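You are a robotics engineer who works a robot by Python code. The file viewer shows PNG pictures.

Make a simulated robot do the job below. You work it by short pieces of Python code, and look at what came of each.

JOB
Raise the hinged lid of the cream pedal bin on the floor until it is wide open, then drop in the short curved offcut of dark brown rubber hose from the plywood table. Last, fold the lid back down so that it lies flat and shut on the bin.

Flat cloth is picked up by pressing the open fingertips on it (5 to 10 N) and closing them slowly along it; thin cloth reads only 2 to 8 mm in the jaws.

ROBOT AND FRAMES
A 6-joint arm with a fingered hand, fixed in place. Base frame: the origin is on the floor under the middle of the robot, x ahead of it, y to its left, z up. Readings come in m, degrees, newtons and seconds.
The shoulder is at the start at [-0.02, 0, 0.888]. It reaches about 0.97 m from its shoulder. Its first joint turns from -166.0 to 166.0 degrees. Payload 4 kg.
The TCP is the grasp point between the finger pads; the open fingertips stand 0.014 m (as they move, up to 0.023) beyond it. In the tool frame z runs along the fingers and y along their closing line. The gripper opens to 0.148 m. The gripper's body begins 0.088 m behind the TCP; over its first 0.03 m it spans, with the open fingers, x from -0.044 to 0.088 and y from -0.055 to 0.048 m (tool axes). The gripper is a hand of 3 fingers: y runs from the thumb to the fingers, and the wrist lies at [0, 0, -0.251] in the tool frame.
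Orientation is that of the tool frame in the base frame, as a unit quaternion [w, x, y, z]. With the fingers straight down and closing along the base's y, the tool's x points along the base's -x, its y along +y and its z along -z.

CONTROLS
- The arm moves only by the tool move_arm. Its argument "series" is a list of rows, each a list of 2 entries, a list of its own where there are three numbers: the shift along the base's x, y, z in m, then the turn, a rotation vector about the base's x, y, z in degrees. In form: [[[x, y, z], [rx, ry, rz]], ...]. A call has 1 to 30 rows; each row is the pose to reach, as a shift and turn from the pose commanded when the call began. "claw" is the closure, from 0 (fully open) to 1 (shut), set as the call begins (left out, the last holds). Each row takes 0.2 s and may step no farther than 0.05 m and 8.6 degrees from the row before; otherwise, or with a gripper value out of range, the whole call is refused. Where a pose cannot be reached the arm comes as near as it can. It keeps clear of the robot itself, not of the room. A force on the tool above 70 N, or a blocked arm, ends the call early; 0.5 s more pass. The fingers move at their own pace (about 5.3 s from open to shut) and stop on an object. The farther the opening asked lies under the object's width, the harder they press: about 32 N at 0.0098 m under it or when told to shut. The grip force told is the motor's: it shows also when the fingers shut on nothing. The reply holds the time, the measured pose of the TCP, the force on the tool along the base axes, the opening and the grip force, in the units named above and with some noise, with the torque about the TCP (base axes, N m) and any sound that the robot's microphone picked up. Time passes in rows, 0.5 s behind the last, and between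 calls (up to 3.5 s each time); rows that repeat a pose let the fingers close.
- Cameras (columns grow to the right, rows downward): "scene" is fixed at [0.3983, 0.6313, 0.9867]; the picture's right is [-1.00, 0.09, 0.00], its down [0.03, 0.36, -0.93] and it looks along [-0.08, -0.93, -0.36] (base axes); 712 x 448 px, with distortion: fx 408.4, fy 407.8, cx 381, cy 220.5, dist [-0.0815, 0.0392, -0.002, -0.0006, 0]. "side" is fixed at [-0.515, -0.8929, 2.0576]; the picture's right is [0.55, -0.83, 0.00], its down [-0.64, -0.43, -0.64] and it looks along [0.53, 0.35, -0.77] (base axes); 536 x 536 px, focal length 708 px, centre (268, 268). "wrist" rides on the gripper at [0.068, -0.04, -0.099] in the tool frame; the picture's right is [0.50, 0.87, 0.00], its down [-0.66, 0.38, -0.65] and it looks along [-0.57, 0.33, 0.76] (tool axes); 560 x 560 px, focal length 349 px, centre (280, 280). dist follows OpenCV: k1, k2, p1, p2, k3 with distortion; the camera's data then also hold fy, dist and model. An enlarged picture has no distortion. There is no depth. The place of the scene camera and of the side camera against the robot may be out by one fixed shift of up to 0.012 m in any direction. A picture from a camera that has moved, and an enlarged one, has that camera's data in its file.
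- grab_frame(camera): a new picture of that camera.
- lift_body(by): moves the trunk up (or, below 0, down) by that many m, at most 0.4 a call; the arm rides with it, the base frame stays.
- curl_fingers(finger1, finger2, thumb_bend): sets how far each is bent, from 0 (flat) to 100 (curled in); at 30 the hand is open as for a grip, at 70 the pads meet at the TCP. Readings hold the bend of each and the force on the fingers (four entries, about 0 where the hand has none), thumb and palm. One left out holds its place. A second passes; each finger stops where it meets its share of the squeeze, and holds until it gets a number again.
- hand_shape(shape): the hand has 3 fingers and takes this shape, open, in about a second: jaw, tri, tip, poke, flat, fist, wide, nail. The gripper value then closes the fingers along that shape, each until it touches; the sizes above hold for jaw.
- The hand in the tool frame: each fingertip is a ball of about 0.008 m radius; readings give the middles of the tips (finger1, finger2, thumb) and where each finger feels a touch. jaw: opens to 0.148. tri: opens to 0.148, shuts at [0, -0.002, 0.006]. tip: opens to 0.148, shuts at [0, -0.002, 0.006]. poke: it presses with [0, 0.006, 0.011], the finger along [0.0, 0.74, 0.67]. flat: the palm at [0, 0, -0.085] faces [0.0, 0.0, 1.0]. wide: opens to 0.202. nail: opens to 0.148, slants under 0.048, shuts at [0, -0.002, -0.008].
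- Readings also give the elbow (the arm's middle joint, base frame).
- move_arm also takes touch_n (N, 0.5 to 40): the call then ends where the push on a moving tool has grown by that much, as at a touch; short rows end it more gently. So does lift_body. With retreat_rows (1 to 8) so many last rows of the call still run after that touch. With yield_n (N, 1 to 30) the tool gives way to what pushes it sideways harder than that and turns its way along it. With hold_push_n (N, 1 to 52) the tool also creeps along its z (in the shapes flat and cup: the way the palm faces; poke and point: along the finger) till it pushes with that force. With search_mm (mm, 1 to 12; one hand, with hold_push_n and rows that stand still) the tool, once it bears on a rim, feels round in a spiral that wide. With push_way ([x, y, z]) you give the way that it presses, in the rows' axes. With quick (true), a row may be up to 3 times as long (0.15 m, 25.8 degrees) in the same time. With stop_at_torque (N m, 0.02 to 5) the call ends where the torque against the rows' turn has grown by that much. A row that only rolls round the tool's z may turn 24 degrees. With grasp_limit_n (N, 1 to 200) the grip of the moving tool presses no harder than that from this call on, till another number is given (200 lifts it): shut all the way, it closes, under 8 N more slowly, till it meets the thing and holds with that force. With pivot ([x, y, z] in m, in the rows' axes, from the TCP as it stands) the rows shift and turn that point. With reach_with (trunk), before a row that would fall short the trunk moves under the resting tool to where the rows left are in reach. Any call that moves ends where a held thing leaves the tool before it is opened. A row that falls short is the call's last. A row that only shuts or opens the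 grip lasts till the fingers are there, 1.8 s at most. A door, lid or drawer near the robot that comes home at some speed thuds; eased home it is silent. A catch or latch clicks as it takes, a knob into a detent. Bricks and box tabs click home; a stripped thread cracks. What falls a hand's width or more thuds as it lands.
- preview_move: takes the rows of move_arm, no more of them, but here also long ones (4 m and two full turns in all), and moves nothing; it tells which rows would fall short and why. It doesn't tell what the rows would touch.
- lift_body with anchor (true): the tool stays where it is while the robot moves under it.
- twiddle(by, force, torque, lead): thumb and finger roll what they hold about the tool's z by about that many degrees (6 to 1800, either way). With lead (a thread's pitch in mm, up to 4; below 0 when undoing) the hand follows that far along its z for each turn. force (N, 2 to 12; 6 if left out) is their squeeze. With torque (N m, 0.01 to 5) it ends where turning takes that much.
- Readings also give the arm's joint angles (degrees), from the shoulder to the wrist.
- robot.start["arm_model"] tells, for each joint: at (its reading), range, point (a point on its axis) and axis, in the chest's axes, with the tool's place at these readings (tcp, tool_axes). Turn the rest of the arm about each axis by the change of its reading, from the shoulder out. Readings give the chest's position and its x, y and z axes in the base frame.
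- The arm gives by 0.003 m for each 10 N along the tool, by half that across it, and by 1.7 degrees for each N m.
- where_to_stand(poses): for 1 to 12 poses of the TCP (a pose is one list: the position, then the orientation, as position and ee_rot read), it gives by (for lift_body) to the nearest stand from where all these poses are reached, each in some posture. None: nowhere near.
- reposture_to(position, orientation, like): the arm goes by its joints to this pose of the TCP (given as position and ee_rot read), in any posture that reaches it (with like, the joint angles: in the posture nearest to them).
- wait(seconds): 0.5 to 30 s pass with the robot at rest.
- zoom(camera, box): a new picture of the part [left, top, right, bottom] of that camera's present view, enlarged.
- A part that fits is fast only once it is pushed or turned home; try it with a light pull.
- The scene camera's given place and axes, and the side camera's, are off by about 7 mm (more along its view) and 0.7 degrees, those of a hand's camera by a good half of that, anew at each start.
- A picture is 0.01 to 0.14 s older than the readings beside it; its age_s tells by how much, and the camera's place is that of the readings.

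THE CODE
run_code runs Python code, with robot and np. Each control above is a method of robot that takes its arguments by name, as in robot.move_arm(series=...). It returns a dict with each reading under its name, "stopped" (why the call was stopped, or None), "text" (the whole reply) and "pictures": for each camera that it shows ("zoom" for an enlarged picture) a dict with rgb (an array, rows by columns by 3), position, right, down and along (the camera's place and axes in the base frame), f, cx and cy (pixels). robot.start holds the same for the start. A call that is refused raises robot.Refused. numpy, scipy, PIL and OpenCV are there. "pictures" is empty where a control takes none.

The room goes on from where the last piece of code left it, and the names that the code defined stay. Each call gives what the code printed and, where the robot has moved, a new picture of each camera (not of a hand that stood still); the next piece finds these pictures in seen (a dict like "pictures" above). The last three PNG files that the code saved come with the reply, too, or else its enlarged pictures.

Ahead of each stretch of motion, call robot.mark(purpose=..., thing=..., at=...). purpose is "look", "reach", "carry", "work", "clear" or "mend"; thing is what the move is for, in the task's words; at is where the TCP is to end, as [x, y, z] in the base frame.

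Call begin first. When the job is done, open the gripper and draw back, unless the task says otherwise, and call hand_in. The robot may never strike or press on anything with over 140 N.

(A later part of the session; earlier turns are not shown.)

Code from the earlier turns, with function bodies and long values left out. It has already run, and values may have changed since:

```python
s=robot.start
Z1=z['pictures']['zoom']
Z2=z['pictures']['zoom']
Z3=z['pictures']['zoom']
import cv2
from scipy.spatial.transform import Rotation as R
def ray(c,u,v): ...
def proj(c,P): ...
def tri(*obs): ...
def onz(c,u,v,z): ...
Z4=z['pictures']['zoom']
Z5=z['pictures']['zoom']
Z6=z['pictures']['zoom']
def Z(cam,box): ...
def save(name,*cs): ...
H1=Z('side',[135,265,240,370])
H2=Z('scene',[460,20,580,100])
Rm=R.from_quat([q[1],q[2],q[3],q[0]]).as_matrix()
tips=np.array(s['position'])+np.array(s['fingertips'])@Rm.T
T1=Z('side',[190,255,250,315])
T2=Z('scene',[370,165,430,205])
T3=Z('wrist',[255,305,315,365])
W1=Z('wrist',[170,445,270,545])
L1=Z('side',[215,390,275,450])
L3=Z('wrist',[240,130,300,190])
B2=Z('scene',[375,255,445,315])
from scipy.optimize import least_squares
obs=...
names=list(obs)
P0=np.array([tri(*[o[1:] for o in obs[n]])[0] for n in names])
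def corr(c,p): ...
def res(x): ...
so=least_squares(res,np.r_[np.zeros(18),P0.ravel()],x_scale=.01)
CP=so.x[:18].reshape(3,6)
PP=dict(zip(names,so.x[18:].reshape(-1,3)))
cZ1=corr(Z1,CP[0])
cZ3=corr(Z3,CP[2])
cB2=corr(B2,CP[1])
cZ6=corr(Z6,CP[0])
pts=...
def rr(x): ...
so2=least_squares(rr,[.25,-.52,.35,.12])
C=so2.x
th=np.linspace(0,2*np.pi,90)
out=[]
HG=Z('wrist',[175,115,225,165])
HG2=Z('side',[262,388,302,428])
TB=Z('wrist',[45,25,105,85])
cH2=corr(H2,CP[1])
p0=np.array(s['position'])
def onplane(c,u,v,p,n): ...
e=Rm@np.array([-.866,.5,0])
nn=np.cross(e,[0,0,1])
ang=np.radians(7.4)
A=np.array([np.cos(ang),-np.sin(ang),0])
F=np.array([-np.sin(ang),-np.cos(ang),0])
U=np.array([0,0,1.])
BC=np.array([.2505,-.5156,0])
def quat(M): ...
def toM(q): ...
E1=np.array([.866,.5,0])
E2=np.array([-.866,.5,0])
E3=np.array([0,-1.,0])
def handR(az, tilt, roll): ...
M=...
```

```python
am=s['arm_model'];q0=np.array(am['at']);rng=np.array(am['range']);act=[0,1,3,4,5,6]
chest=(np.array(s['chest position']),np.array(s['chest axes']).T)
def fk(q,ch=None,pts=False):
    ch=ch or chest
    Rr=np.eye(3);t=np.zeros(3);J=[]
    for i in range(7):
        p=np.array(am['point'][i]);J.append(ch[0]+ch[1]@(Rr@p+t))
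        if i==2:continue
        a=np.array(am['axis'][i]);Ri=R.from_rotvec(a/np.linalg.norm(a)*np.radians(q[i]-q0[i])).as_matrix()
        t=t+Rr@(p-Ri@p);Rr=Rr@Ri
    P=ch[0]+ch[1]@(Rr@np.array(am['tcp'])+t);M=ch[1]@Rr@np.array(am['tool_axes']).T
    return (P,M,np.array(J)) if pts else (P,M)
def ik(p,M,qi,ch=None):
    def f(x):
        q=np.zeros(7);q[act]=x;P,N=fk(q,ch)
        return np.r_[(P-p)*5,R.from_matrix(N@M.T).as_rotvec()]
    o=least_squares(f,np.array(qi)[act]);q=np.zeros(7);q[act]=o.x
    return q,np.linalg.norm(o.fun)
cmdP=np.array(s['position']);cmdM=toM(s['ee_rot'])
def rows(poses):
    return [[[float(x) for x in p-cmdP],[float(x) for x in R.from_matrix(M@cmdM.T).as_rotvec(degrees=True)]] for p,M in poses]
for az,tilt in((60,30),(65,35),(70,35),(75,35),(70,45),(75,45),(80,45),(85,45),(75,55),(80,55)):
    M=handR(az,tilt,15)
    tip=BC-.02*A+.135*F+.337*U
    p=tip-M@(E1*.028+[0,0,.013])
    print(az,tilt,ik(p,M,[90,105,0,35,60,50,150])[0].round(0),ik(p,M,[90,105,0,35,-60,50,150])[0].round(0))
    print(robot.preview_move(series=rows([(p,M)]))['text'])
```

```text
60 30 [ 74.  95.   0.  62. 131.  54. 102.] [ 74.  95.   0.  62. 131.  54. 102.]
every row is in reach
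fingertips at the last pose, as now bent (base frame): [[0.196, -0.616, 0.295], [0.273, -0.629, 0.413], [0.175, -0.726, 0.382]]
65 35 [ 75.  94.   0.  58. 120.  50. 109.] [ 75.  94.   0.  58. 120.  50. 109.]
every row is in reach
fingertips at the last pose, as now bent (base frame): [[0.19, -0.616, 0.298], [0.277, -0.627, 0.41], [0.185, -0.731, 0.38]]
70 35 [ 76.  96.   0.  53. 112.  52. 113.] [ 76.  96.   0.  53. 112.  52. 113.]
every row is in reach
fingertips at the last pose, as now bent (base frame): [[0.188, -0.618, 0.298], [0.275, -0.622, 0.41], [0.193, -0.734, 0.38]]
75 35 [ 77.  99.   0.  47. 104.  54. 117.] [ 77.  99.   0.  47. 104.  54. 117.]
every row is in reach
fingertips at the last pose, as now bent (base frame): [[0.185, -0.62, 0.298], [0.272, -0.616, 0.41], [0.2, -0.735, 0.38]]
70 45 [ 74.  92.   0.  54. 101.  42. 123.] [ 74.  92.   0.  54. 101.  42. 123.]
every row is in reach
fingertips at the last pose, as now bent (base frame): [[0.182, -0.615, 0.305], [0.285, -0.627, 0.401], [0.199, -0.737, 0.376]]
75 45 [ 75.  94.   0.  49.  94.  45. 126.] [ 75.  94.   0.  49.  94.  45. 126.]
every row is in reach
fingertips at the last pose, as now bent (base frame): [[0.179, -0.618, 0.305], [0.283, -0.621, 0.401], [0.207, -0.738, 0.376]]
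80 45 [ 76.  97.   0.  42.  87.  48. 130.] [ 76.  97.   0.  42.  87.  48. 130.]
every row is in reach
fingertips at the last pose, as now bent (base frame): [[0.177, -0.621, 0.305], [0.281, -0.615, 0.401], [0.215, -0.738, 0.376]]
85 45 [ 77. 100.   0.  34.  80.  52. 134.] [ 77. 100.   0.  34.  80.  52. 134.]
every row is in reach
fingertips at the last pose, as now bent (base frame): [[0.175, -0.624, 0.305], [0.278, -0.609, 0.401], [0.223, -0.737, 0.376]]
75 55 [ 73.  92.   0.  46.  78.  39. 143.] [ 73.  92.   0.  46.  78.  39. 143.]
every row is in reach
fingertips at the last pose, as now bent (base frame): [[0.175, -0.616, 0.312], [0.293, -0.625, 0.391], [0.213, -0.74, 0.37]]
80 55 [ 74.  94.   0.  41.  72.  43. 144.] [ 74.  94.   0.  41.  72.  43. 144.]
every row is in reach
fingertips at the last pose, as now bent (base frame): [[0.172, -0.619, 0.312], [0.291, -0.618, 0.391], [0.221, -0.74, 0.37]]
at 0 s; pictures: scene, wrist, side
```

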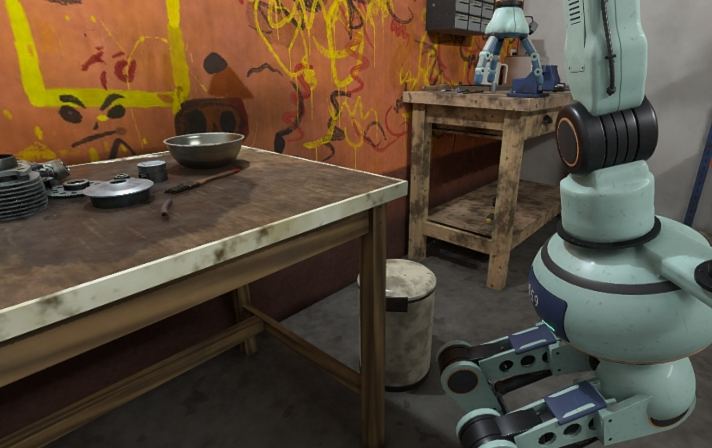

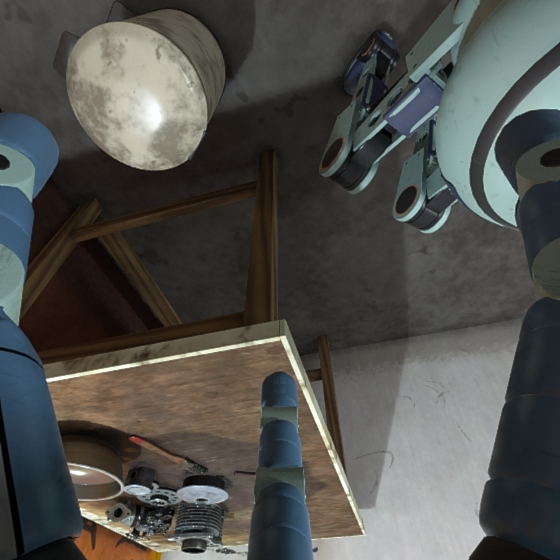

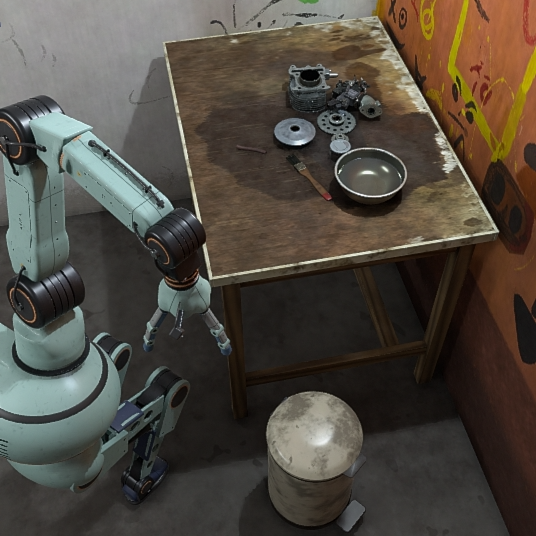

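```python
def finger(sv):
    ph=np.radians(np.array([34.5,20,8])+sv*(np.array([2.5,-26.5,-49])-[34.5,20,8]));L=[.0505,.035,.023]
    P=[np.array([.0385,-.091])]
    for l,p in zip(L,ph):P.append(P[-1]+l*np.array([np.sin(p),np.cos(p)]))
    return np.array(P)
from scipy.optimize import brentq
def sfor(w):return brentq(lambda x:finger(x)[-1,0]-(w+.016)/2,-.3,1.3)
def handpts(w):
    J=finger(sfor(w));out=[]
    for E in(E1,E2,E3):
        l=[]
        for i,(r0,r1) in enumerate(((.012,.012),(.012,.0105),(.0105,.0085))):
            for t in np.linspace(0,1,6):
                p=J[i]*(1-t)+J[i+1]*t;l.append(np.r_[E*p[0]+[0,0,p[1]],r0*(1-t)+r1*t])
        out.append(l)
    return np.array(out)
HP=BC-.1225*F+.349*U
def lidR(th):return R.from_rotvec(-A*np.radians(th)).as_matrix()
prof=np.array([[0,.392],[.046,.389],[.074,.384],[.1005,.374],[.111,.368],[.1223,.355],[.1223,.338],[.120,.336],[.120,0],[-.1,0],[-.1,.392]])
def sd(P):
    d=P-BC;a=d@A;f=d@F;z=d[:,2];r=np.hypot(a,f)
    b=np.array([-cv2.pointPolygonTest((prof*1000).astype(np.float32),(float(x*1000),float(y*1000)),True)/1000 for x,y in zip(r,z)])
    qq=np.abs(np.c_[a,f-.128,z-.351])-[.0365,.0175,.002]
    t=np.linalg.norm(np.maximum(qq,0),axis=1)+np.minimum(qq.max(1),0)
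    return b,t
def cage(az,tilt,roll,w,a,f,z):
    M=handR(az,tilt,roll);h=handpts(w)
    return BC+a*A+f*F+z*U-M@h[0,-1,:3],M
def report(p,M,w):
    h=handpts(w);o=[]
    for k in range(3):
        P=p+h[k,:,:3]@M.T;b,t=sd(P);d=P[-1]-BC
        o.append('bin %4.1f tab %4.1f tip(%4.0f %4.0f %4.0f)'%(1e3*(b-h[k,:,3]).min(),1e3*(t-h[k,:,3]).min(),1e3*d@A,1e3*d@F,1e3*d[2]))
    return ' | '.join(o)
print(lidR(90)@F)
for w in(.025,.032,.04):
  for az,tilt in((75,30),(80,35),(82,40)):
    for roll in(0,10,20,30):
        p,M=cage(az,tilt,roll,w,-.018,.136,.335);print(w,az,tilt,roll,report(p,M,w))
```

```text
[-0. -0.  1.]
0.025 75 30 0 bin  4.3 tab  5.5 tip( -18  136  335) | bin -5.8 tab  0.1 tip(   1  123  362) | bin 27.1 tab  6.0 tip(  -8  157  362)
0.025 75 30 10 bin  1.1 tab  5.5 tip( -18  136  335) | bin  1.5 tab  2.4 tip(   1  129  364) | bin 31.3 tab  8.5 tip( -11  162  359)
0.025 75 30 20 bin -2.4 tab  5.5 tip( -18  136  335) | bin  7.5 tab  3.8 tip(   0  135  365) | bin 35.0 tab 11.3 tip( -14  165  355)
0.025 75 30 30 bin -5.8 tab  4.9 tip( -18  136  335) | bin 12.7 tab  4.2 tip(  -1  141  366) | bin 38.1 tab 14.0 tip( -17  168  350)
0.025 80 35 0 bin  5.8 tab  5.1 tip( -18  136  335) | bin -6.8 tab -1.3 tip(   2  122  360) | bin 26.2 tab  4.7 tip(  -4  157  360)
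0.025 80 35 10 bin  3.3 tab  4.9 tip( -18  136  335) | bin  0.2 tab  0.8 tip(   3  127  362) | bin 30.6 tab  7.8 tip(  -7  161  357)
0.025 80 35 20 bin  0.4 tab  4.5 tip( -18  136  335) | bin  5.6 tab  2.1 tip(   3  133  364) | bin 34.6 tab 11.1 tip( -10  165  354)
0.025 80 35 30 bin -2.5 tab  3.3 tip( -18  136  335) | bin 11.0 tab  2.6 tip(   2  140  364) | bin 37.8 tab 14.1 tip( -13  168  350)
0.025 82 40 0 bin  6.0 tab  3.5 tip( -18  136  335) | bin -7.7 tab -2.9 tip(   4  121  359) | bin 25.7 tab  3.7 tip(  -1  156  359)
0.025 82 40 10 bin  3.8 tab  3.3 tip( -18  136  335) | bin -1.3 tab -0.9 tip(   5  127  361) | bin 30.3 tab  7.3 tip(  -4  161  356)
0.025 82 40 20 bin  1.3 tab  2.7 tip( -18  136  335) | bin  4.3 tab  0.3 tip(   5  133  362) | bin 34.3 tab 11.0 tip(  -7  165  352)
0.025 82 40 30 bin -1.4 tab  1.5 tip( -18  136  335) | bin  9.9 tab  0.7 tip(   5  139  362) | bin 37.6 tab 14.0 tip( -11  168  349)
0.032 75 30 0 bin  3.9 tab  5.5 tip( -18  136  335) | bin -3.6 tab  4.7 tip(   5  121  366) | bin 31.6 tab 11.6 tip(  -6  161  366)
0.032 75 30 10 bin  1.0 tab  5.5 tip( -18  136  335) | bin  4.0 tab  7.3 tip(   5  127  369) | bin 36.1 tab 14.1 tip( -10  166  363)
0.032 75 30 20 bin -2.0 tab  5.3 tip( -18  136  335) | bin 10.7 tab  9.0 tip(   4  134  370) | bin 40.0 tab 16.7 tip( -13  170  358)
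0.032 75 30 30 bin -5.0 tab  4.0 tip( -18  136  335) | bin 16.4 tab  9.5 tip(   2  141  371) | bin 43.5 tab 19.5 tip( -17  173  353)
0.032 80 35 0 bin  5.6 tab  4.2 tip( -18  136  335) | bin -5.3 tab  3.0 tip(   6  119  364) | bin 30.4 tab 10.0 tip(  -1  160  364)
0.032 80 35 10 bin  3.4 tab  4.1 tip( -18  136  335) | bin  2.2 tab  5.5 tip(   7  126  367) | bin 35.2 tab 13.1 tip(  -5  165  361)
0.032 80 35 20 bin  0.7 tab  3.5 tip( -18  136  335) | bin  8.5 tab  7.0 tip(   6  133  369) | bin 39.5 tab 16.3 tip(  -8  170  357)
0.032 80 35 30 bin -1.8 tab  2.4 tip( -18  136  335) | bin 14.3 tab  7.6 tip(   5  140  369) | bin 43.2 tab 19.5 tip( -13  174  352)
0.032 82 40 0 bin  5.9 tab  2.6 tip( -18  136  335) | bin -6.4 tab  1.1 tip(   8  119  363) | bin 29.8 tab  8.7 tip(   2  160  363)
0.032 82 40 10 bin  3.8 tab  2.3 tip( -18  136  335) | bin  0.6 tab  3.4 tip(   9  125  365) | bin 34.7 tab 12.3 tip(  -1  165  359)
0.032 82 40 20 bin  1.5 tab  1.7 tip( -18  136  335) | bin  6.9 tab  4.9 tip(   9  133  366) | bin 39.2 tab 16.0 tip(  -5  170  355)
0.032 82 40 30 bin -0.9 tab  0.6 tip( -18  136  335) | bin 12.8 tab  5.3 tip(   8  140  367) | bin 43.0 tab 19.5 tip( -10  174  351)
0.04 75 30 0 bin  3.6 tab  4.8 tip( -18  136  335) | bin -1.1 tab  9.9 tip(   9  118  371) | bin 37.1 tab 18.2 tip(  -4  165  371)
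0.04 75 30 10 bin  1.2 tab  4.7 tip( -18  136  335) | bin  7.0 tab 13.0 tip(   8  126  374) | bin 41.8 tab 20.6 tip(  -8  171  367)
0.04 75 30 20 bin -1.5 tab  4.2 tip( -18  136  335) | bin 14.5 tab 14.9 tip(   7  134  376) | bin 46.0 tab 23.2 tip( -13  176  362)
0.04 75 30 30 bin -4.1 tab  2.9 tip( -18  136  335) | bin 21.1 tab 15.5 tip(   5  142  377) | bin 49.7 tab 25.8 tip( -17  180  356)
0.04 80 35 0 bin  5.4 tab  3.2 tip( -18  136  335) | bin -3.4 tab  7.9 tip(  10  116  369) | bin 35.7 tab 16.3 tip(   2  164  369)
0.04 80 35 10 bin  3.3 tab  3.0 tip( -18  136  335) | bin  4.6 tab 10.8 tip(  11  124  372) | bin 40.7 tab 19.3 tip(  -2  170  365)
0.04 80 35 20 bin  1.1 tab  2.4 tip( -18  136  335) | bin 12.0 tab 12.6 tip(  10  132  374) | bin 45.3 tab 22.6 tip(  -7  176  361)
0.04 80 35 30 bin -1.2 tab  1.4 tip( -18  136  335) | bin 18.7 tab 13.2 tip(   9  141  375) | bin 49.4 tab 25.8 tip( -12  180  355)
0.04 82 40 0 bin  5.8 tab  1.4 tip( -18  136  335) | bin -5.1 tab  5.7 tip(  12  116  367) | bin 34.8 tab 14.6 tip(   5  164  367)
0.04 82 40 10 bin  3.9 tab  1.1 tip( -18  136  335) | bin  2.8 tab  8.4 tip(  13  124  370) | bin 40.1 tab 18.3 tip(   1  170  363)
0.04 82 40 20 bin  1.8 tab  0.5 tip( -18  136  335) | bin 10.2 tab 10.1 tip(  14  132  372) | bin 45.0 tab 22.1 tip(  -3  176  359)
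0.04 82 40 30 bin -0.3 tab -0.4 tip( -18  136  335) | bin 16.8 tab 10.7 tip(  13  140  372) | bin 49.2 tab 25.8 tip(  -8  180  354)
at 0 s; pictures: none, as the robot has not moved
```

```python
from scipy.spatial.transform import Slerp
W=.032
def sm(x):x=np.clip(x,0,1);return x*x*(3-2*x)
def rel(th):
    k=sm((th-5)/80)
    v0=np.array([83,33,11,W,-.022,.137,.3395]);v1=np.array([130,8,20,W,-.016,.135,.3400])
    return cage(*(v0+(v1-v0)*k))
def onlid(th,p,M):
    L=lidR(th);return HP+L@(p-HP),L@M
def arc(th):return onlid(th,*rel(th))
q=np.array([77,99,0,47,104,54,117.])
for th in range(0,121,10):
    p,M=arc(th);q,e=ik(p,M,q);print(th,p,(p-.251*M[:,2]).round(2),q.round(0),round(e,4));print('     ',report(*rel(th),W))
pin,Min=cage(83,33,11,W,-.022,.137,.333);print(report(pin,Min,W))
ppre=pin-.05*A+.004*F;print(ik(ppre,Min,[77,99,0,47,104,54,117.]))
print(robot.preview_move(series=rows([(ppre,Min),(pin,Min)]+[arc(t) for t in range(0,121,10)]))['text'])
```

```text
0 [ 0.2134 -0.654   0.3653] [ 0.01 -0.6   0.5 ] [ 79. 107.   0.  30.  93.  59. 121.] 0.0
      bin  6.1 tab  0.4 tip( -22  137  340) | bin  5.9 tab 11.0 tip(   1  126  372) | bin 36.9 tab 15.8 tip(  -8  166  366)
10 [ 0.2142 -0.6471  0.411 ] [ 0.01 -0.57  0.54] [ 79.  93.   0.  56. 106.  60.  96.] 0.0
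      bin  6.3 tab  0.5 tip( -22  137  340) | bin  5.8 tab 11.1 tip(   1  126  373) | bin 36.8 tab 15.7 tip(  -8  166  366)
20 [ 0.216  -0.6324  0.4548] [ 0.01 -0.55  0.57] [ 79.  85.   0.  69. 111.  64.  79.] 0.0
      bin  7.0 tab  0.9 tip( -21  137  340) | bin  5.5 tab 12.0 tip(  -1  125  374) | bin 36.0 tab 15.2 tip(  -7  165  366)
30 [ 0.2186 -0.6105  0.4954] [ 0.   -0.54  0.6 ] [ 80.  79.   0.  78. 110.  69.  66.] 0.0
      bin  7.3 tab  0.9 tip( -21  137  340) | bin  5.4 tab 13.5 tip(  -3  123  375) | bin 34.8 tab 14.4 tip(  -5  164  367)
40 [ 0.2222 -0.5824  0.5318] [ 0.   -0.53  0.64] [ 81.  74.   0.  84. 106.  71.  56.] 0.0
      bin  6.8 tab  0.8 tip( -20  136  340) | bin  5.7 tab 15.1 tip(  -7  122  377) | bin 33.3 tab 13.4 tip(  -2  162  367)
50 [ 0.2269 -0.5488  0.563 ] [ 0.01 -0.51  0.68] [ 82.  67.   0.  92. 100.  71.  46.] 0.0
      bin  6.3 tab  0.7 tip( -18  136  340) | bin  6.9 tab 16.7 tip( -10  122  378) | bin 31.8 tab 12.2 tip(   1  161  367)
60 [ 0.2326 -0.5106  0.5881] [ 0.02 -0.49  0.72] [ 81.  59.   0. 100.  97.  68.  37.] 0.0
      bin  5.8 tab  0.6 tip( -17  135  340) | bin  8.6 tab 17.9 tip( -13  123  379) | bin 30.3 tab 11.0 tip(   3  159  367)
70 [ 0.239  -0.4686  0.6061] [ 0.04 -0.45  0.76] [ 79.  51.   0. 111.  98.  63.  27.] 0.0
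      bin  5.4 tab  0.5 tip( -17  135  340) | bin 10.4 tab 18.6 tip( -15  125  380) | bin 29.1 tab 10.0 tip(   6  158  367)
80 [ 0.2455 -0.4237  0.6162] [ 0.06 -0.39  0.78] [ 76.  45.   0. 123. 106.  59.  12.] 0.0
      bin  5.2 tab  0.5 tip( -16  135  340) | bin 11.5 tab 19.0 tip( -16  126  380) | bin 28.3 tab  9.3 tip(   7  157  366)
90 [ 0.2516 -0.3772  0.6178] [ 0.07 -0.32  0.78] [ 71.  41.   0. 135. 123.  62.  -9.] 0.0
      bin  5.1 tab  0.5 tip( -16  135  340) | bin 11.7 tab 19.0 tip( -16  126  381) | bin 28.2 tab  9.2 tip(   7  157  366)
100 [ 0.2576 -0.3312  0.6111] [ 0.08 -0.25  0.76] [ 63.  43.   0. 145. 141.  71. -28.] 0.0
      bin  5.1 tab  0.5 tip( -16  135  340) | bin 11.7 tab 19.0 tip( -16  126  381) | bin 28.2 tab  9.2 tip(   7  157  366)
110 [ 0.2634 -0.2869  0.5965] [ 0.09 -0.18  0.73] [ 52.  50.   0. 151. 158.  88. -41.] 0.0
      bin  5.1 tab  0.5 tip( -16  135  340) | bin 11.7 tab 19.0 tip( -16  126  381) | bin 28.2 tab  9.2 tip(   7  157  366)
120 [ 0.2687 -0.2459  0.5743] [ 0.09 -0.11  0.7 ] [ 36.  60.   0. 152. 178. 105. -43.] 0.0
      bin  5.1 tab  0.5 tip( -16  135  340) | bin 11.7 tab 19.0 tip( -16  126  381) | bin 28.2 tab  9.2 tip(   7  157  366)
bin  7.2 tab  6.9 tip( -22  137  333) | bin  1.6 tab  4.5 tip(   1  126  366) | bin 35.8 tab 13.1 tip(  -8  166  359)
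(array([ 83.0795, 108.8869,   0.    ,  28.6673,  90.5154,  62.4671, 120.3652]), np.float64(1.0426068863242274e-07))
would fall short: row 14, 15 (row 14: joint 3 at its end (1 is at the shoulder); short by 0.035 m and 9.0 degrees; the last pose is in reach with the trunk moved by 0.05 m; with reach_with the robot looks for a place from which the rows are in reach)
fingertips at the last pose, as now bent (base frame): [[0.237, -0.318, 0.597], [0.25, -0.215, 0.5], [0.331, -0.214, 0.616]]
at 0 s; pictures: scene, wrist, side
```

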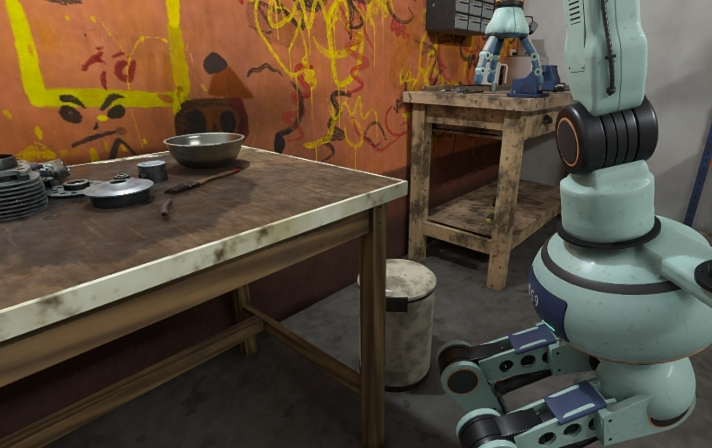

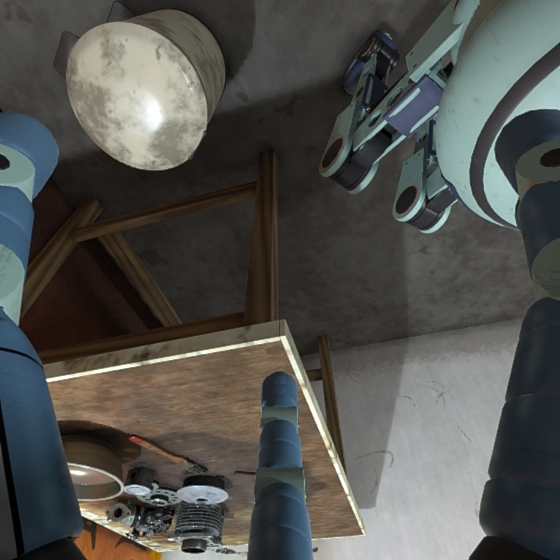

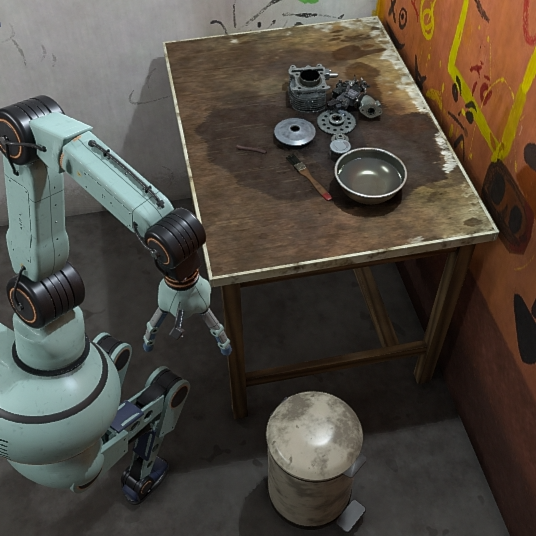

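```python
def rel(th):
    k=np.clip(th/105,0,1.2)
    v0=np.array([83,33,12,W,-.022,.137,.3395]);v1=np.array([128,-18,10,W,-.008,.135,.3400])
    return cage(*(v0+(v1-v0)*k))
q=np.array([77,99,0,47,104,54,117.])
for th in range(0,121,10):
    p,M=arc(th);q,e=ik(p,M,q);print(th,p,(p-.251*M[:,2]).round(2),q.round(0),round(e,4));print('     ',report(*rel(th),W))
pin,Min=cage(83,33,12,W,-.022,.137,.335);print(report(pin,Min,W))
ppre=pin-.065*A+.008*F+.004*U
for t in np.linspace(0,1,6):print(report(ppre+(pin-ppre)*t,Min,W))
def bez(Ps,t):
    Ps=[np.array(p,float) for p in Ps]
    while len(Ps)>1:Ps=[a*(1-t)+b*t for a,b in zip(Ps[:-1],Ps[1:])]
    return Ps[0]
def path(ctrl,M1,n,rot=(0,1),M0=None,p0=None):
    M0=cmdM if M0 is None else M0;p0=cmdP if p0 is None else p0
    sl=Slerp([0,1],R.from_matrix([M0,M1]));ts=np.linspace(0,1,300);B=np.array([bez([p0]+list(ctrl),t) for t in ts])
    L=np.r_[0,np.cumsum(np.linalg.norm(np.diff(B,axis=0),axis=1))+1e-9*ts[1:]];out=[]
    for i in range(1,n+1):
        u=.25*i/n+.75*sm(i/n);t=np.interp(u*L[-1],L,ts)
        out.append((bez([p0]+list(ctrl),t),sl(float(np.clip((u-rot[0])/(rot[1]-rot[0]),0,1))).as_matrix()))
    return out
def steps(ps):
    ps=[(cmdP,cmdM)]+ps
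    return max(np.linalg.norm(b[0]-a[0]) for a,b in zip(ps,ps[1:])),max(np.degrees(R.from_matrix(b[1]@a[1].T).magnitude()) for a,b in zip(ps,ps[1:]))
P1=path([[.05,-.56,.72],ppre-.09*A+.02*F+.06*U,ppre],Min,24,rot=(0,.9))
print(steps(P1));q=np.array(s['joint angles'])
for p,M in P1:
    q,e=ik(p,M,q);print(p,q.round(0))
print(robot.preview_move(series=rows(P1+[(pin,Min)]+[arc(t) for t in range(20,121,25)]))['text'])
```

```text
0 [ 0.2132 -0.6543  0.3652] [ 0.01 -0.6   0.5 ] [ 79. 107.   0.  30.  93.  59. 123.] 0.0
      bin  5.9 tab  0.4 tip( -22  137  340) | bin  6.5 tab 11.2 tip(   1  127  373) | bin 37.3 tab 16.0 tip(  -9  167  365)
10 [ 0.2137 -0.6469  0.4111] [-0.   -0.59  0.53] [ 80.  98.   0.  47. 102.  65. 100.] 0.0
      bin  6.8 tab  1.0 tip( -21  137  340) | bin  6.0 tab 12.9 tip(  -1  125  374) | bin 36.2 tab 15.6 tip(  -7  165  367)
20 [ 0.2152 -0.6319  0.4548] [-0.01 -0.57  0.55] [ 81.  91.   0.  58. 105.  71.  83.] 0.0
      bin  7.1 tab  0.9 tip( -19  137  340) | bin  5.8 tab 14.3 tip(  -4  123  376) | bin 35.2 tab 15.3 tip(  -6  164  368)
30 [ 0.2175 -0.61    0.4952] [-0.01 -0.56  0.58] [ 82.  86.   0.  67. 105.  77.  69.] 0.0
      bin  6.8 tab  0.9 tip( -18  136  340) | bin  5.9 tab 15.5 tip(  -7  122  377) | bin 34.5 tab 15.2 tip(  -5  163  369)
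40 [ 0.2208 -0.5819  0.5312] [-0.02 -0.55  0.6 ] [ 83.  80.   0.  76. 103.  81.  55.] 0.0
      bin  6.5 tab  0.8 tip( -17  136  340) | bin  6.2 tab 16.5 tip( -10  121  378) | bin 34.0 tab 15.2 tip(  -5  162  370)
50 [ 0.2248 -0.5483  0.562 ] [-0.01 -0.53  0.63] [ 83.  75.   0.  84. 100.  83.  42.] 0.0
      bin  6.1 tab  0.8 tip( -15  136  340) | bin  6.9 tab 17.1 tip( -13  121  379) | bin 33.6 tab 15.2 tip(  -4  161  371)
60 [ 0.2296 -0.5102  0.5866] [-0.01 -0.5   0.66] [83. 69.  0. 93. 97. 83. 30.] 0.0
      bin  5.8 tab  0.7 tip( -14  136  340) | bin  7.8 tab 17.5 tip( -16  122  379) | bin 33.4 tab 15.3 tip(  -3  161  371)
70 [ 0.235  -0.4686  0.6045] [ 0.   -0.48  0.7 ] [ 82.  62.   0. 102.  94.  81.  18.] 0.0
      bin  5.5 tab  0.7 tip( -13  136  340) | bin  9.1 tab 17.6 tip( -19  123  379) | bin 33.4 tab 15.4 tip(  -3  161  371)
80 [ 0.2409 -0.4246  0.6152] [ 0.02 -0.44  0.72] [ 81.  56.   0. 111.  93.  77.   7.] 0.0
      bin  5.1 tab  0.6 tip( -11  135  340) | bin 10.5 tab 17.4 tip( -21  125  379) | bin 33.5 tab 15.5 tip(  -2  161  371)
90 [ 0.2473 -0.3795  0.6184] [ 0.03 -0.4   0.75] [ 78.  50.   0. 120.  94.  72.  -4.] 0.0
      bin  4.9 tab  0.6 tip( -10  135  340) | bin 12.1 tab 16.9 tip( -24  127  378) | bin 33.7 tab 15.5 tip(  -1  161  371)
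100 [ 0.2539 -0.3344  0.614 ] [ 0.05 -0.35  0.77] [ 74.  45.   0. 129. 100.  66. -16.] 0.0
      bin  4.6 tab  0.5 tip(  -9  135  340) | bin 13.8 tab 16.1 tip( -25  130  378) | bin 34.0 tab 15.5 tip(   0  162  371)
110 [ 0.2607 -0.2906  0.6019] [ 0.08 -0.3   0.77] [ 68.  41.   0. 138. 110.  60. -28.] 0.0
      bin  4.3 tab  0.5 tip(  -7  135  340) | bin 15.6 tab 15.0 tip( -27  133  377) | bin 34.3 tab 15.5 tip(   1  162  370)
120 [ 0.2674 -0.2493  0.5826] [ 0.1  -0.24  0.77] [ 58.  39.   0. 144. 126.  56. -40.] 0.0
      bin  4.0 tab  0.4 tip(  -6  135  340) | bin 17.4 tab 13.0 tip( -28  136  375) | bin 34.8 tab 15.4 tip(   3  163  369)
bin  6.4 tab  4.9 tip( -22  137  335) | bin  3.6 tab  6.7 tip(   1  127  368) | bin 36.5 tab 14.1 tip(  -9  167  361)
bin 38.3 tab 43.0 tip( -87  145  339) | bin 23.5 tab 25.1 tip( -64  135  372) | bin 59.5 tab 40.2 tip( -74  175  365)
bin 30.6 tab 30.5 tip( -74  143  338) | bin 17.7 tab 14.9 tip( -51  133  371) | bin 53.3 tab 29.8 tip( -61  173  364)
bin 23.6 tab 18.6 tip( -61  142  337) | bin 12.8 tab  9.1 tip( -38  132  371) | bin 47.8 tab 21.6 tip( -48  171  363)
bin 17.4 tab  8.4 tip( -48  140  337) | bin  8.9 tab  8.3 tip( -25  130  370) | bin 43.1 tab 17.6 tip( -35  170  363)
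bin 11.8 tab  4.7 tip( -35  139  336) | bin  5.7 tab  7.5 tip( -12  128  369) | bin 39.3 tab 15.9 tip( -22  168  362)
bin  6.4 tab  4.9 tip( -22  137  335) | bin  3.6 tab  6.7 tip(   1  127  368) | bin 36.5 tab 14.1 tip(  -9  167  361)
(np.float64(0.040429470810711), np.float64(3.621234597598687))
[ 0.032  -0.351   0.9581] [ 95.  -5.   0. 110.  15.  76. 171.]
[ 0.0328 -0.3608  0.9467] [ 95.  -3.   0. 110.  17.  74. 170.]
[ 0.0339 -0.3734  0.9315] [ 95.  -1.   0. 111.  19.  72. 168.]
[ 0.0352 -0.3884  0.913 ] [ 96.   2.   0. 111.  21.  69. 166.]
[ 0.0367 -0.4053  0.8913] [ 96.   5.   0. 112.  25.  65. 163.]
[ 0.0383 -0.4237  0.8667] [ 96.   9.   0. 112.  29.  62. 159.]
[ 0.0401 -0.4431  0.8395] [ 96.  13.   0. 112.  33.  59. 155.]
[ 0.0421 -0.4633  0.8099] [ 96.  18.   0. 111.  39.  56. 149.]
[ 0.0444 -0.4837  0.7784] [ 96.  24.   0. 110.  45.  54. 143.]
[ 0.0469 -0.5041  0.7452] [ 96.  30.   0. 108.  51.  52. 137.]
[ 0.0497 -0.5242  0.7107] [ 96.  36.   0. 106.  57.  52. 130.]
[ 0.0529 -0.5435  0.6754] [ 96.  43.   0. 102.  64.  52. 124.]
[ 0.0567 -0.562   0.6396] [ 96.  50.   0.  98.  69.  53. 119.]
[ 0.061  -0.5793  0.6038] [ 95.  56.   0.  93.  74.  55. 115.]
[ 0.0661 -0.5952  0.5685] [ 95.  63.   0.  88.  78.  57. 112.]
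[ 0.0719 -0.6095  0.5342] [ 94.  70.   0.  81.  81.  59. 110.]
[ 0.0788 -0.6221  0.5013] [ 93.  77.   0.  74.  84.  62. 109.]
[ 0.0867 -0.6327  0.4706] [ 92.  84.   0.  66.  86.  64. 109.]
[ 0.0959 -0.6413  0.4425] [ 91.  90.   0.  58.  88.  65. 111.]
[ 0.1062 -0.6477  0.4178] [ 90.  96.   0.  49.  89.  67. 113.]
[ 0.1174 -0.6519  0.3972] [ 88. 101.   0.  42.  89.  66. 115.]
[ 0.129  -0.6539  0.3814] [ 87. 104.   0.  36.  89.  65. 118.]
[ 0.1397 -0.6543  0.3707] [ 86. 107.   0.  32.  89.  64. 120.]
[ 0.1477 -0.6539  0.3647] [ 85. 108.   0.  29.  89.  64. 121.]
every row is in reach
fingertips at the last pose, as now bent (base frame): [[0.275, -0.331, 0.585], [0.215, -0.215, 0.528], [0.323, -0.202, 0.62]]
at 0 s; pictures: scene, wrist, side
```

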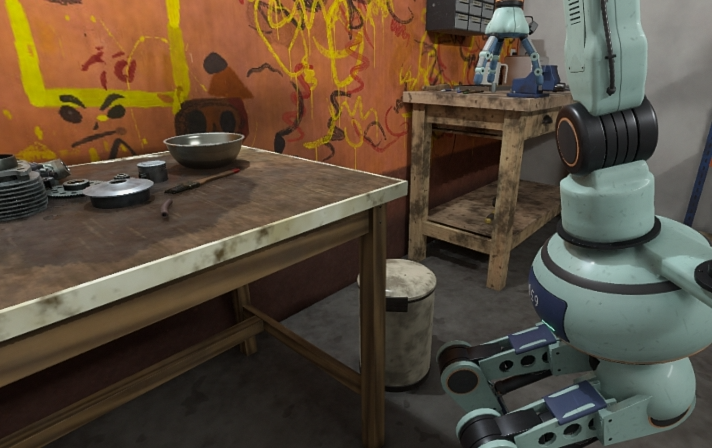

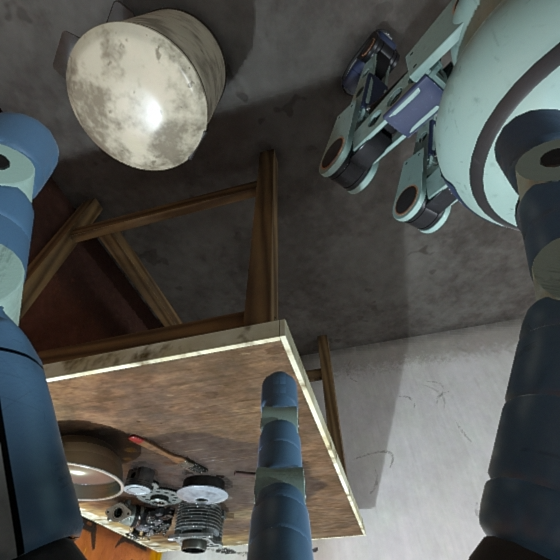

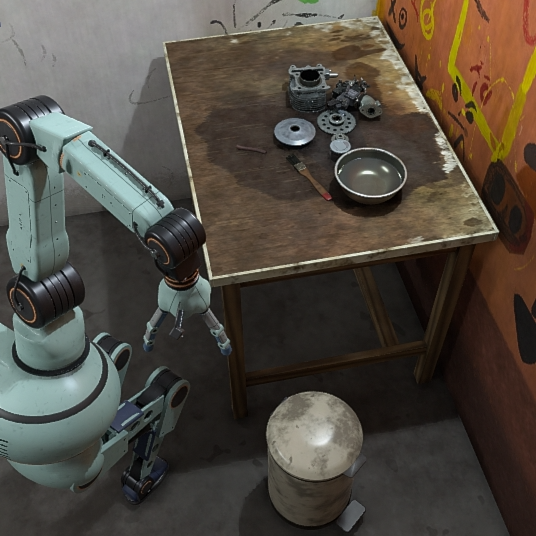

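```python
def go(ps,**kw):
    global cmdP,cmdM,last,chest
    r=robot.move_arm(series=rows(ps),**kw);last=r
    if r['stopped']:cmdP=np.array(r['position']);cmdM=toM(r['ee_rot'])
    else:cmdP,cmdM=ps[-1]
    chest=(np.array(r['chest position']),np.array(r['chest axes']).T)
    print(r['text']);print('stopped',r['stopped'],'err',np.array(r['position'])-ps[-1][0],R.from_matrix(toM(r['ee_rot'])@ps[-1][1].T).as_rotvec(degrees=True))
    return r
fl=lambda p:[float(x) for x in p]
robot.mark(purpose='reach',thing='lid of the cream pedal bin',at=fl(ppre))
r=go(P1,claw=1-W/.148)
```

```text
time_s: 5.2
position: [0.1468, -0.6529, 0.3651]
ee_rot: [0.457, -0.027, 0.879, -0.134]
wrist_force: [0.5, 0.0, 0.0]
moment: [-0.01, -0.01, 0.04]
grip_width: 0.0326
grip_force: 0.0
shape: jaw
bend: [62.0, 62.0, 61.0]
finger forces: [0.0, 0.1, 0.0, 0.0, 0.0, 0.0]
fingertips: [[0.0212, 0.0129, 0.0071], [-0.0207, 0.0116, 0.0055], [0.0002, -0.0239, 0.0053]]
joint angles: [84.6, 107.9, 0.0, 30.2, 89.6, 63.3, 120.7]
elbow: [-0.0236, -0.3422, 0.732]
joints allow a turn about the tool's z of: [50.0, -290.0]
trunk travel left (down, up): [-0.044, 0.273]
chest position: [-0.0481, -0.0004, 0.8951]
chest axes: [[0.9712, 0.0, -0.2381], [0.0, 1.0, 0.0], [0.2381, 0.0, 0.9712]]
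stopped None err [-0.0009  0.001   0.0004] [-0.0504  0.1423 -0.1277]
at 5 s; pictures: scene, wrist, side
```

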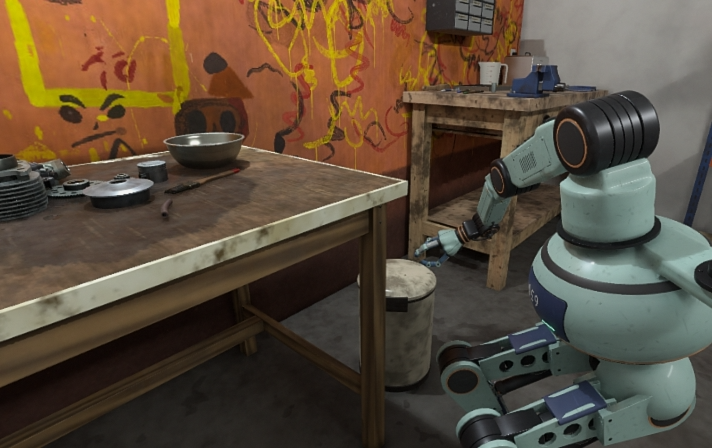

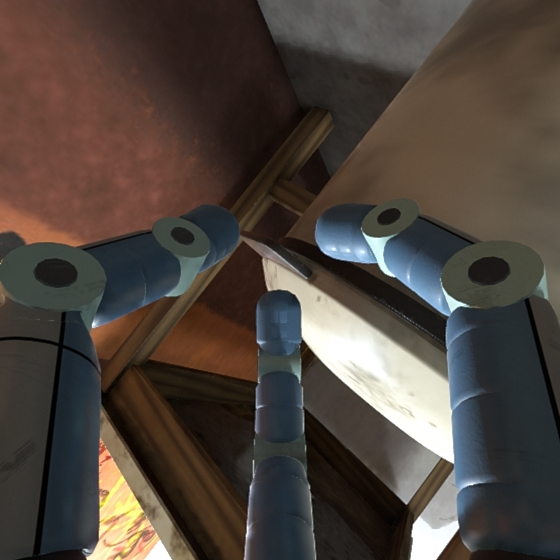

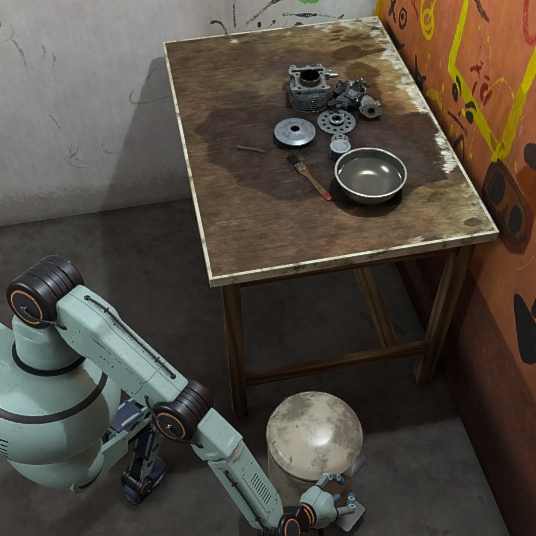

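```python
def tipsW(r):return np.array(r['position'])+np.array(r['fingertips'])@toM(r['ee_rot']).T
WC=np.r_[Rm.T@CP[2,:3],Rm.T@CP[2,3:]]
def cw(c,r=None):
    M=toM((r or last)['ee_rot']);return corr(c,np.r_[M@WC[:3],M@WC[3:]])
def model(th=0):
    t=np.linspace(0,2*np.pi,120)
    ring=BC+.1223*(np.outer(np.cos(t),A)+np.outer(np.sin(t),F))+.345*U
    cs=[(-.0365,.117),(-.0365,.1455),(.0365,.1455),(.0365,.117)]
    tab=np.array([BC+(a0+(a1-a0)*u)*A+(f0+(f1-f0)*u)*F+.352*U for (a0,f0),(a1,f1) in zip(cs,cs[1:]) for u in np.linspace(0,1,10)])
    return HP+(np.r_[ring,tab]-HP)@lidR(th).T
def ov(c,P,r=None):
    im=c['rgb'].copy()
    P=P[(P-c['position'])@c['along']>.02]
    for p in proj(c,P):cv2.circle(im,(int(p[0]),int(p[1])),1,(255,0,0),-1)
    for t in tipsW(r or last):
        p=proj(c,t)[0];cv2.circle(im,(int(p[0]),int(p[1])),int(c['f']*.008/((t-c['position'])@c['along'])),(0,255,0),1)
    return {'rgb':im}
Wa=Z('wrist',[170,150,400,380]);Sa=Z('side',[300,440,390,530]);Ca=Z('scene',[390,225,470,285])
save('a.png',ov(cw(Wa),model()),ov(Wa,model()))
save('b.png',ov(corr(Sa,CP[0]),model()),ov(corr(Ca,CP[1]),model()))
ra=last
```

```text
at 5 s; pictures: a.png, b.png
```

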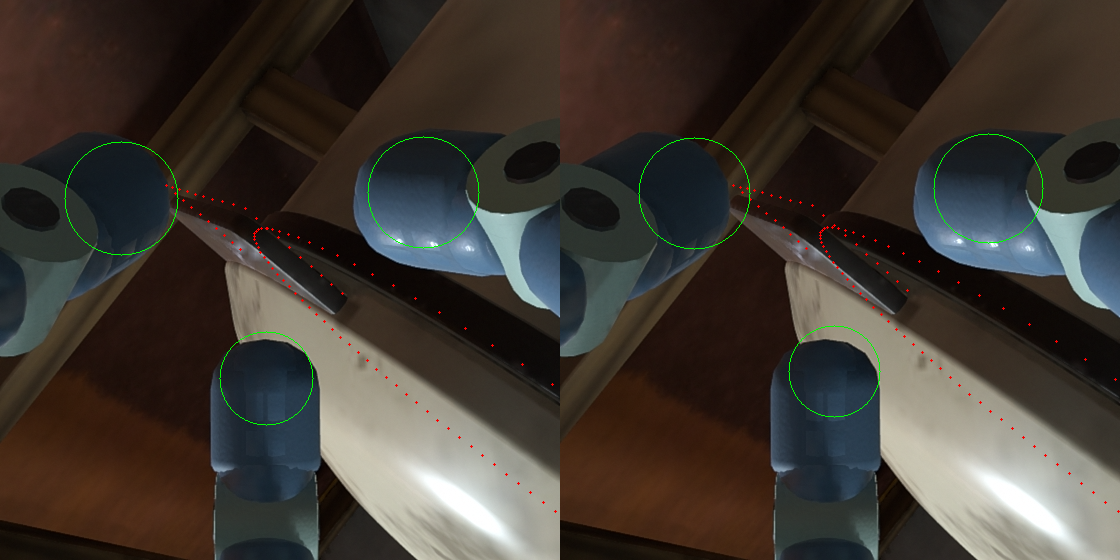

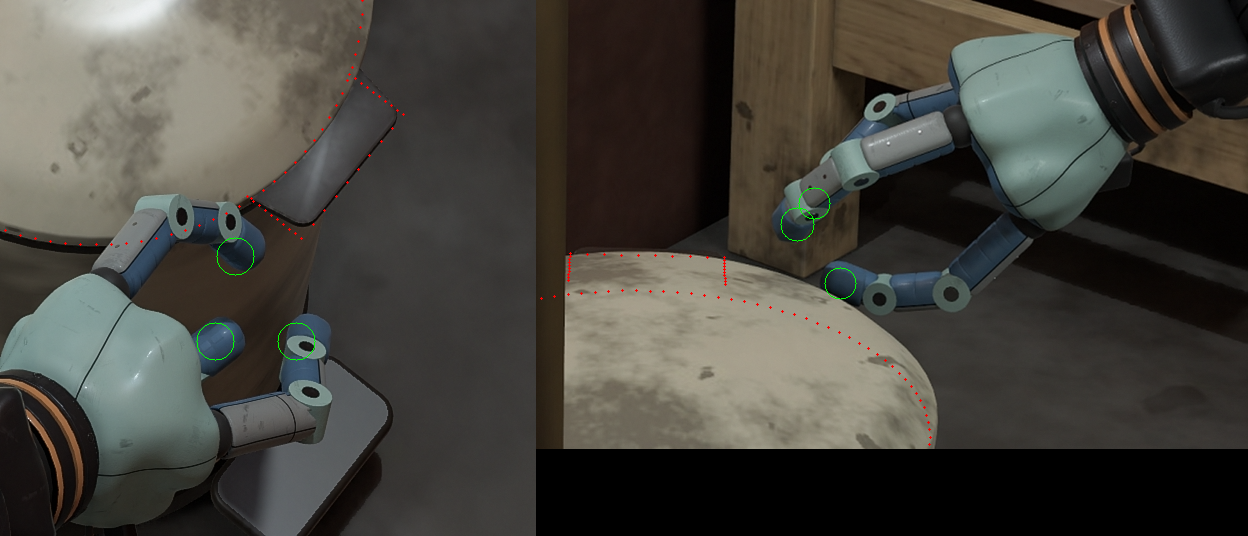

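```python
cWa=cw(Wa);cSa=corr(Sa,CP[0]);cCa=corr(Ca,CP[1])
def binc(P):d=np.array(P)-BC;return np.array([d@A,d@F,d[2]])
t=tri((cWa,333,314),(cZ6,153,388));print('junction top',t,binc(t[0]))
t=tri((cWa,347,297),(cZ6,154,395));print('junction bottom',t,binc(t[0]))
t=tri((cWa,362,362),(cZ6,116,385),(corr(TB,CP[2]),1467-1096,110));print('spot',t,binc(t[0]))
t=tri((cWa,256,245),(cZ6,236,427));print('near corner top',t,binc(t[0]))
t=tri((cWa,171,207),(cZ6,372,268));print('far corner top',t,binc(t[0]))
Ma=toM(ra['ee_rot']);pa=np.array(ra['position']);e=Ma@E1;nn=np.cross(e,Ma[:,2])
for u,v in((487,226),(414,289),(341,294),(303,281)):
    P=onplane(cCa,u,v,pa,nn)-pa;print('f1',P@e,P@Ma[:,2])
```

```text
junction top (array([ 0.1965, -0.6281,  0.3569]), [0.0014, 0.0014]) [-0.0391  0.1185  0.3569]
junction bottom (array([ 0.1966, -0.6284,  0.3522]), [0.0018, 0.0018]) [-0.0389  0.1188  0.3522]
spot (array([ 0.1897, -0.6199,  0.3616]), [0.0021, 0.0013, 0.0009]) [-0.0469  0.1113  0.3616]
near corner top (array([ 0.1996, -0.6512,  0.3557]), [0.0032, 0.0032]) [-0.033   0.141   0.3557]
far corner top (array([ 0.2627, -0.6621,  0.356 ]), [0.0017, 0.0017]) [0.031  0.1437 0.356 ]
f1 0.03865365504302841 -0.08353394506404489
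f1 0.05012552819626281 -0.03824756720060045
f1 0.03708483130209166 -0.005986460031493726
f1 0.023570456601276716 0.007215524309682589
at 5 s; pictures: none, as the robot has not moved
```

```python
BC=np.array([.2505,-.5156,0])-.002*A+.0025*U
HP=BC-.1225*F+.349*U
pin,Min=cage(83,33,12,W,-.022,.1365,.335)
robot.mark(purpose='reach',thing='lid of the cream pedal bin',at=fl(pin))
r=go(path([pin-.025*A,pin],Min,7))
Wb=Z('wrist',[150,130,420,400]);Sb=Z('side',[300,430,390,520])
save('a.png',ov(cw(Wb),model()),ov(corr(Sb,CP[0]),model()))
```

```text
time_s: 6.9
position: [0.2124, -0.6544, 0.3624]
ee_rot: [0.456, -0.028, 0.879, -0.135]
wrist_force: [0.2, 0.2, 0.7]
moment: [0.01, 0.0, -0.03]
grip_width: 0.0326
grip_force: 0.1
shape: jaw
bend: [62.0, 62.0, 61.0]
finger forces: [0.0, 0.1, 0.1, 0.1, 0.0, 0.1]
fingertips: [[0.0212, 0.0129, 0.0071], [-0.0207, 0.0116, 0.0055], [0.0002, -0.0239, 0.0053]]
joint angles: [78.7, 107.3, 0.0, 29.0, 93.0, 59.2, 122.6]
elbow: [0.0125, -0.3377, 0.7293]
joints allow a turn about the tool's z of: [50.0, -290.0]
trunk travel left (down, up): [-0.044, 0.273]
chest position: [-0.0481, -0.0004, 0.8951]
chest axes: [[0.9712, 0.0, -0.2381], [0.0, 1.0, 0.0], [0.2381, 0.0, 0.9712]]
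stopped None err [ 0.0011 -0.0008 -0.0008] [-0.2067  0.2551 -0.0948]
at 7 s; pictures: scene, wrist, side, a.png
```

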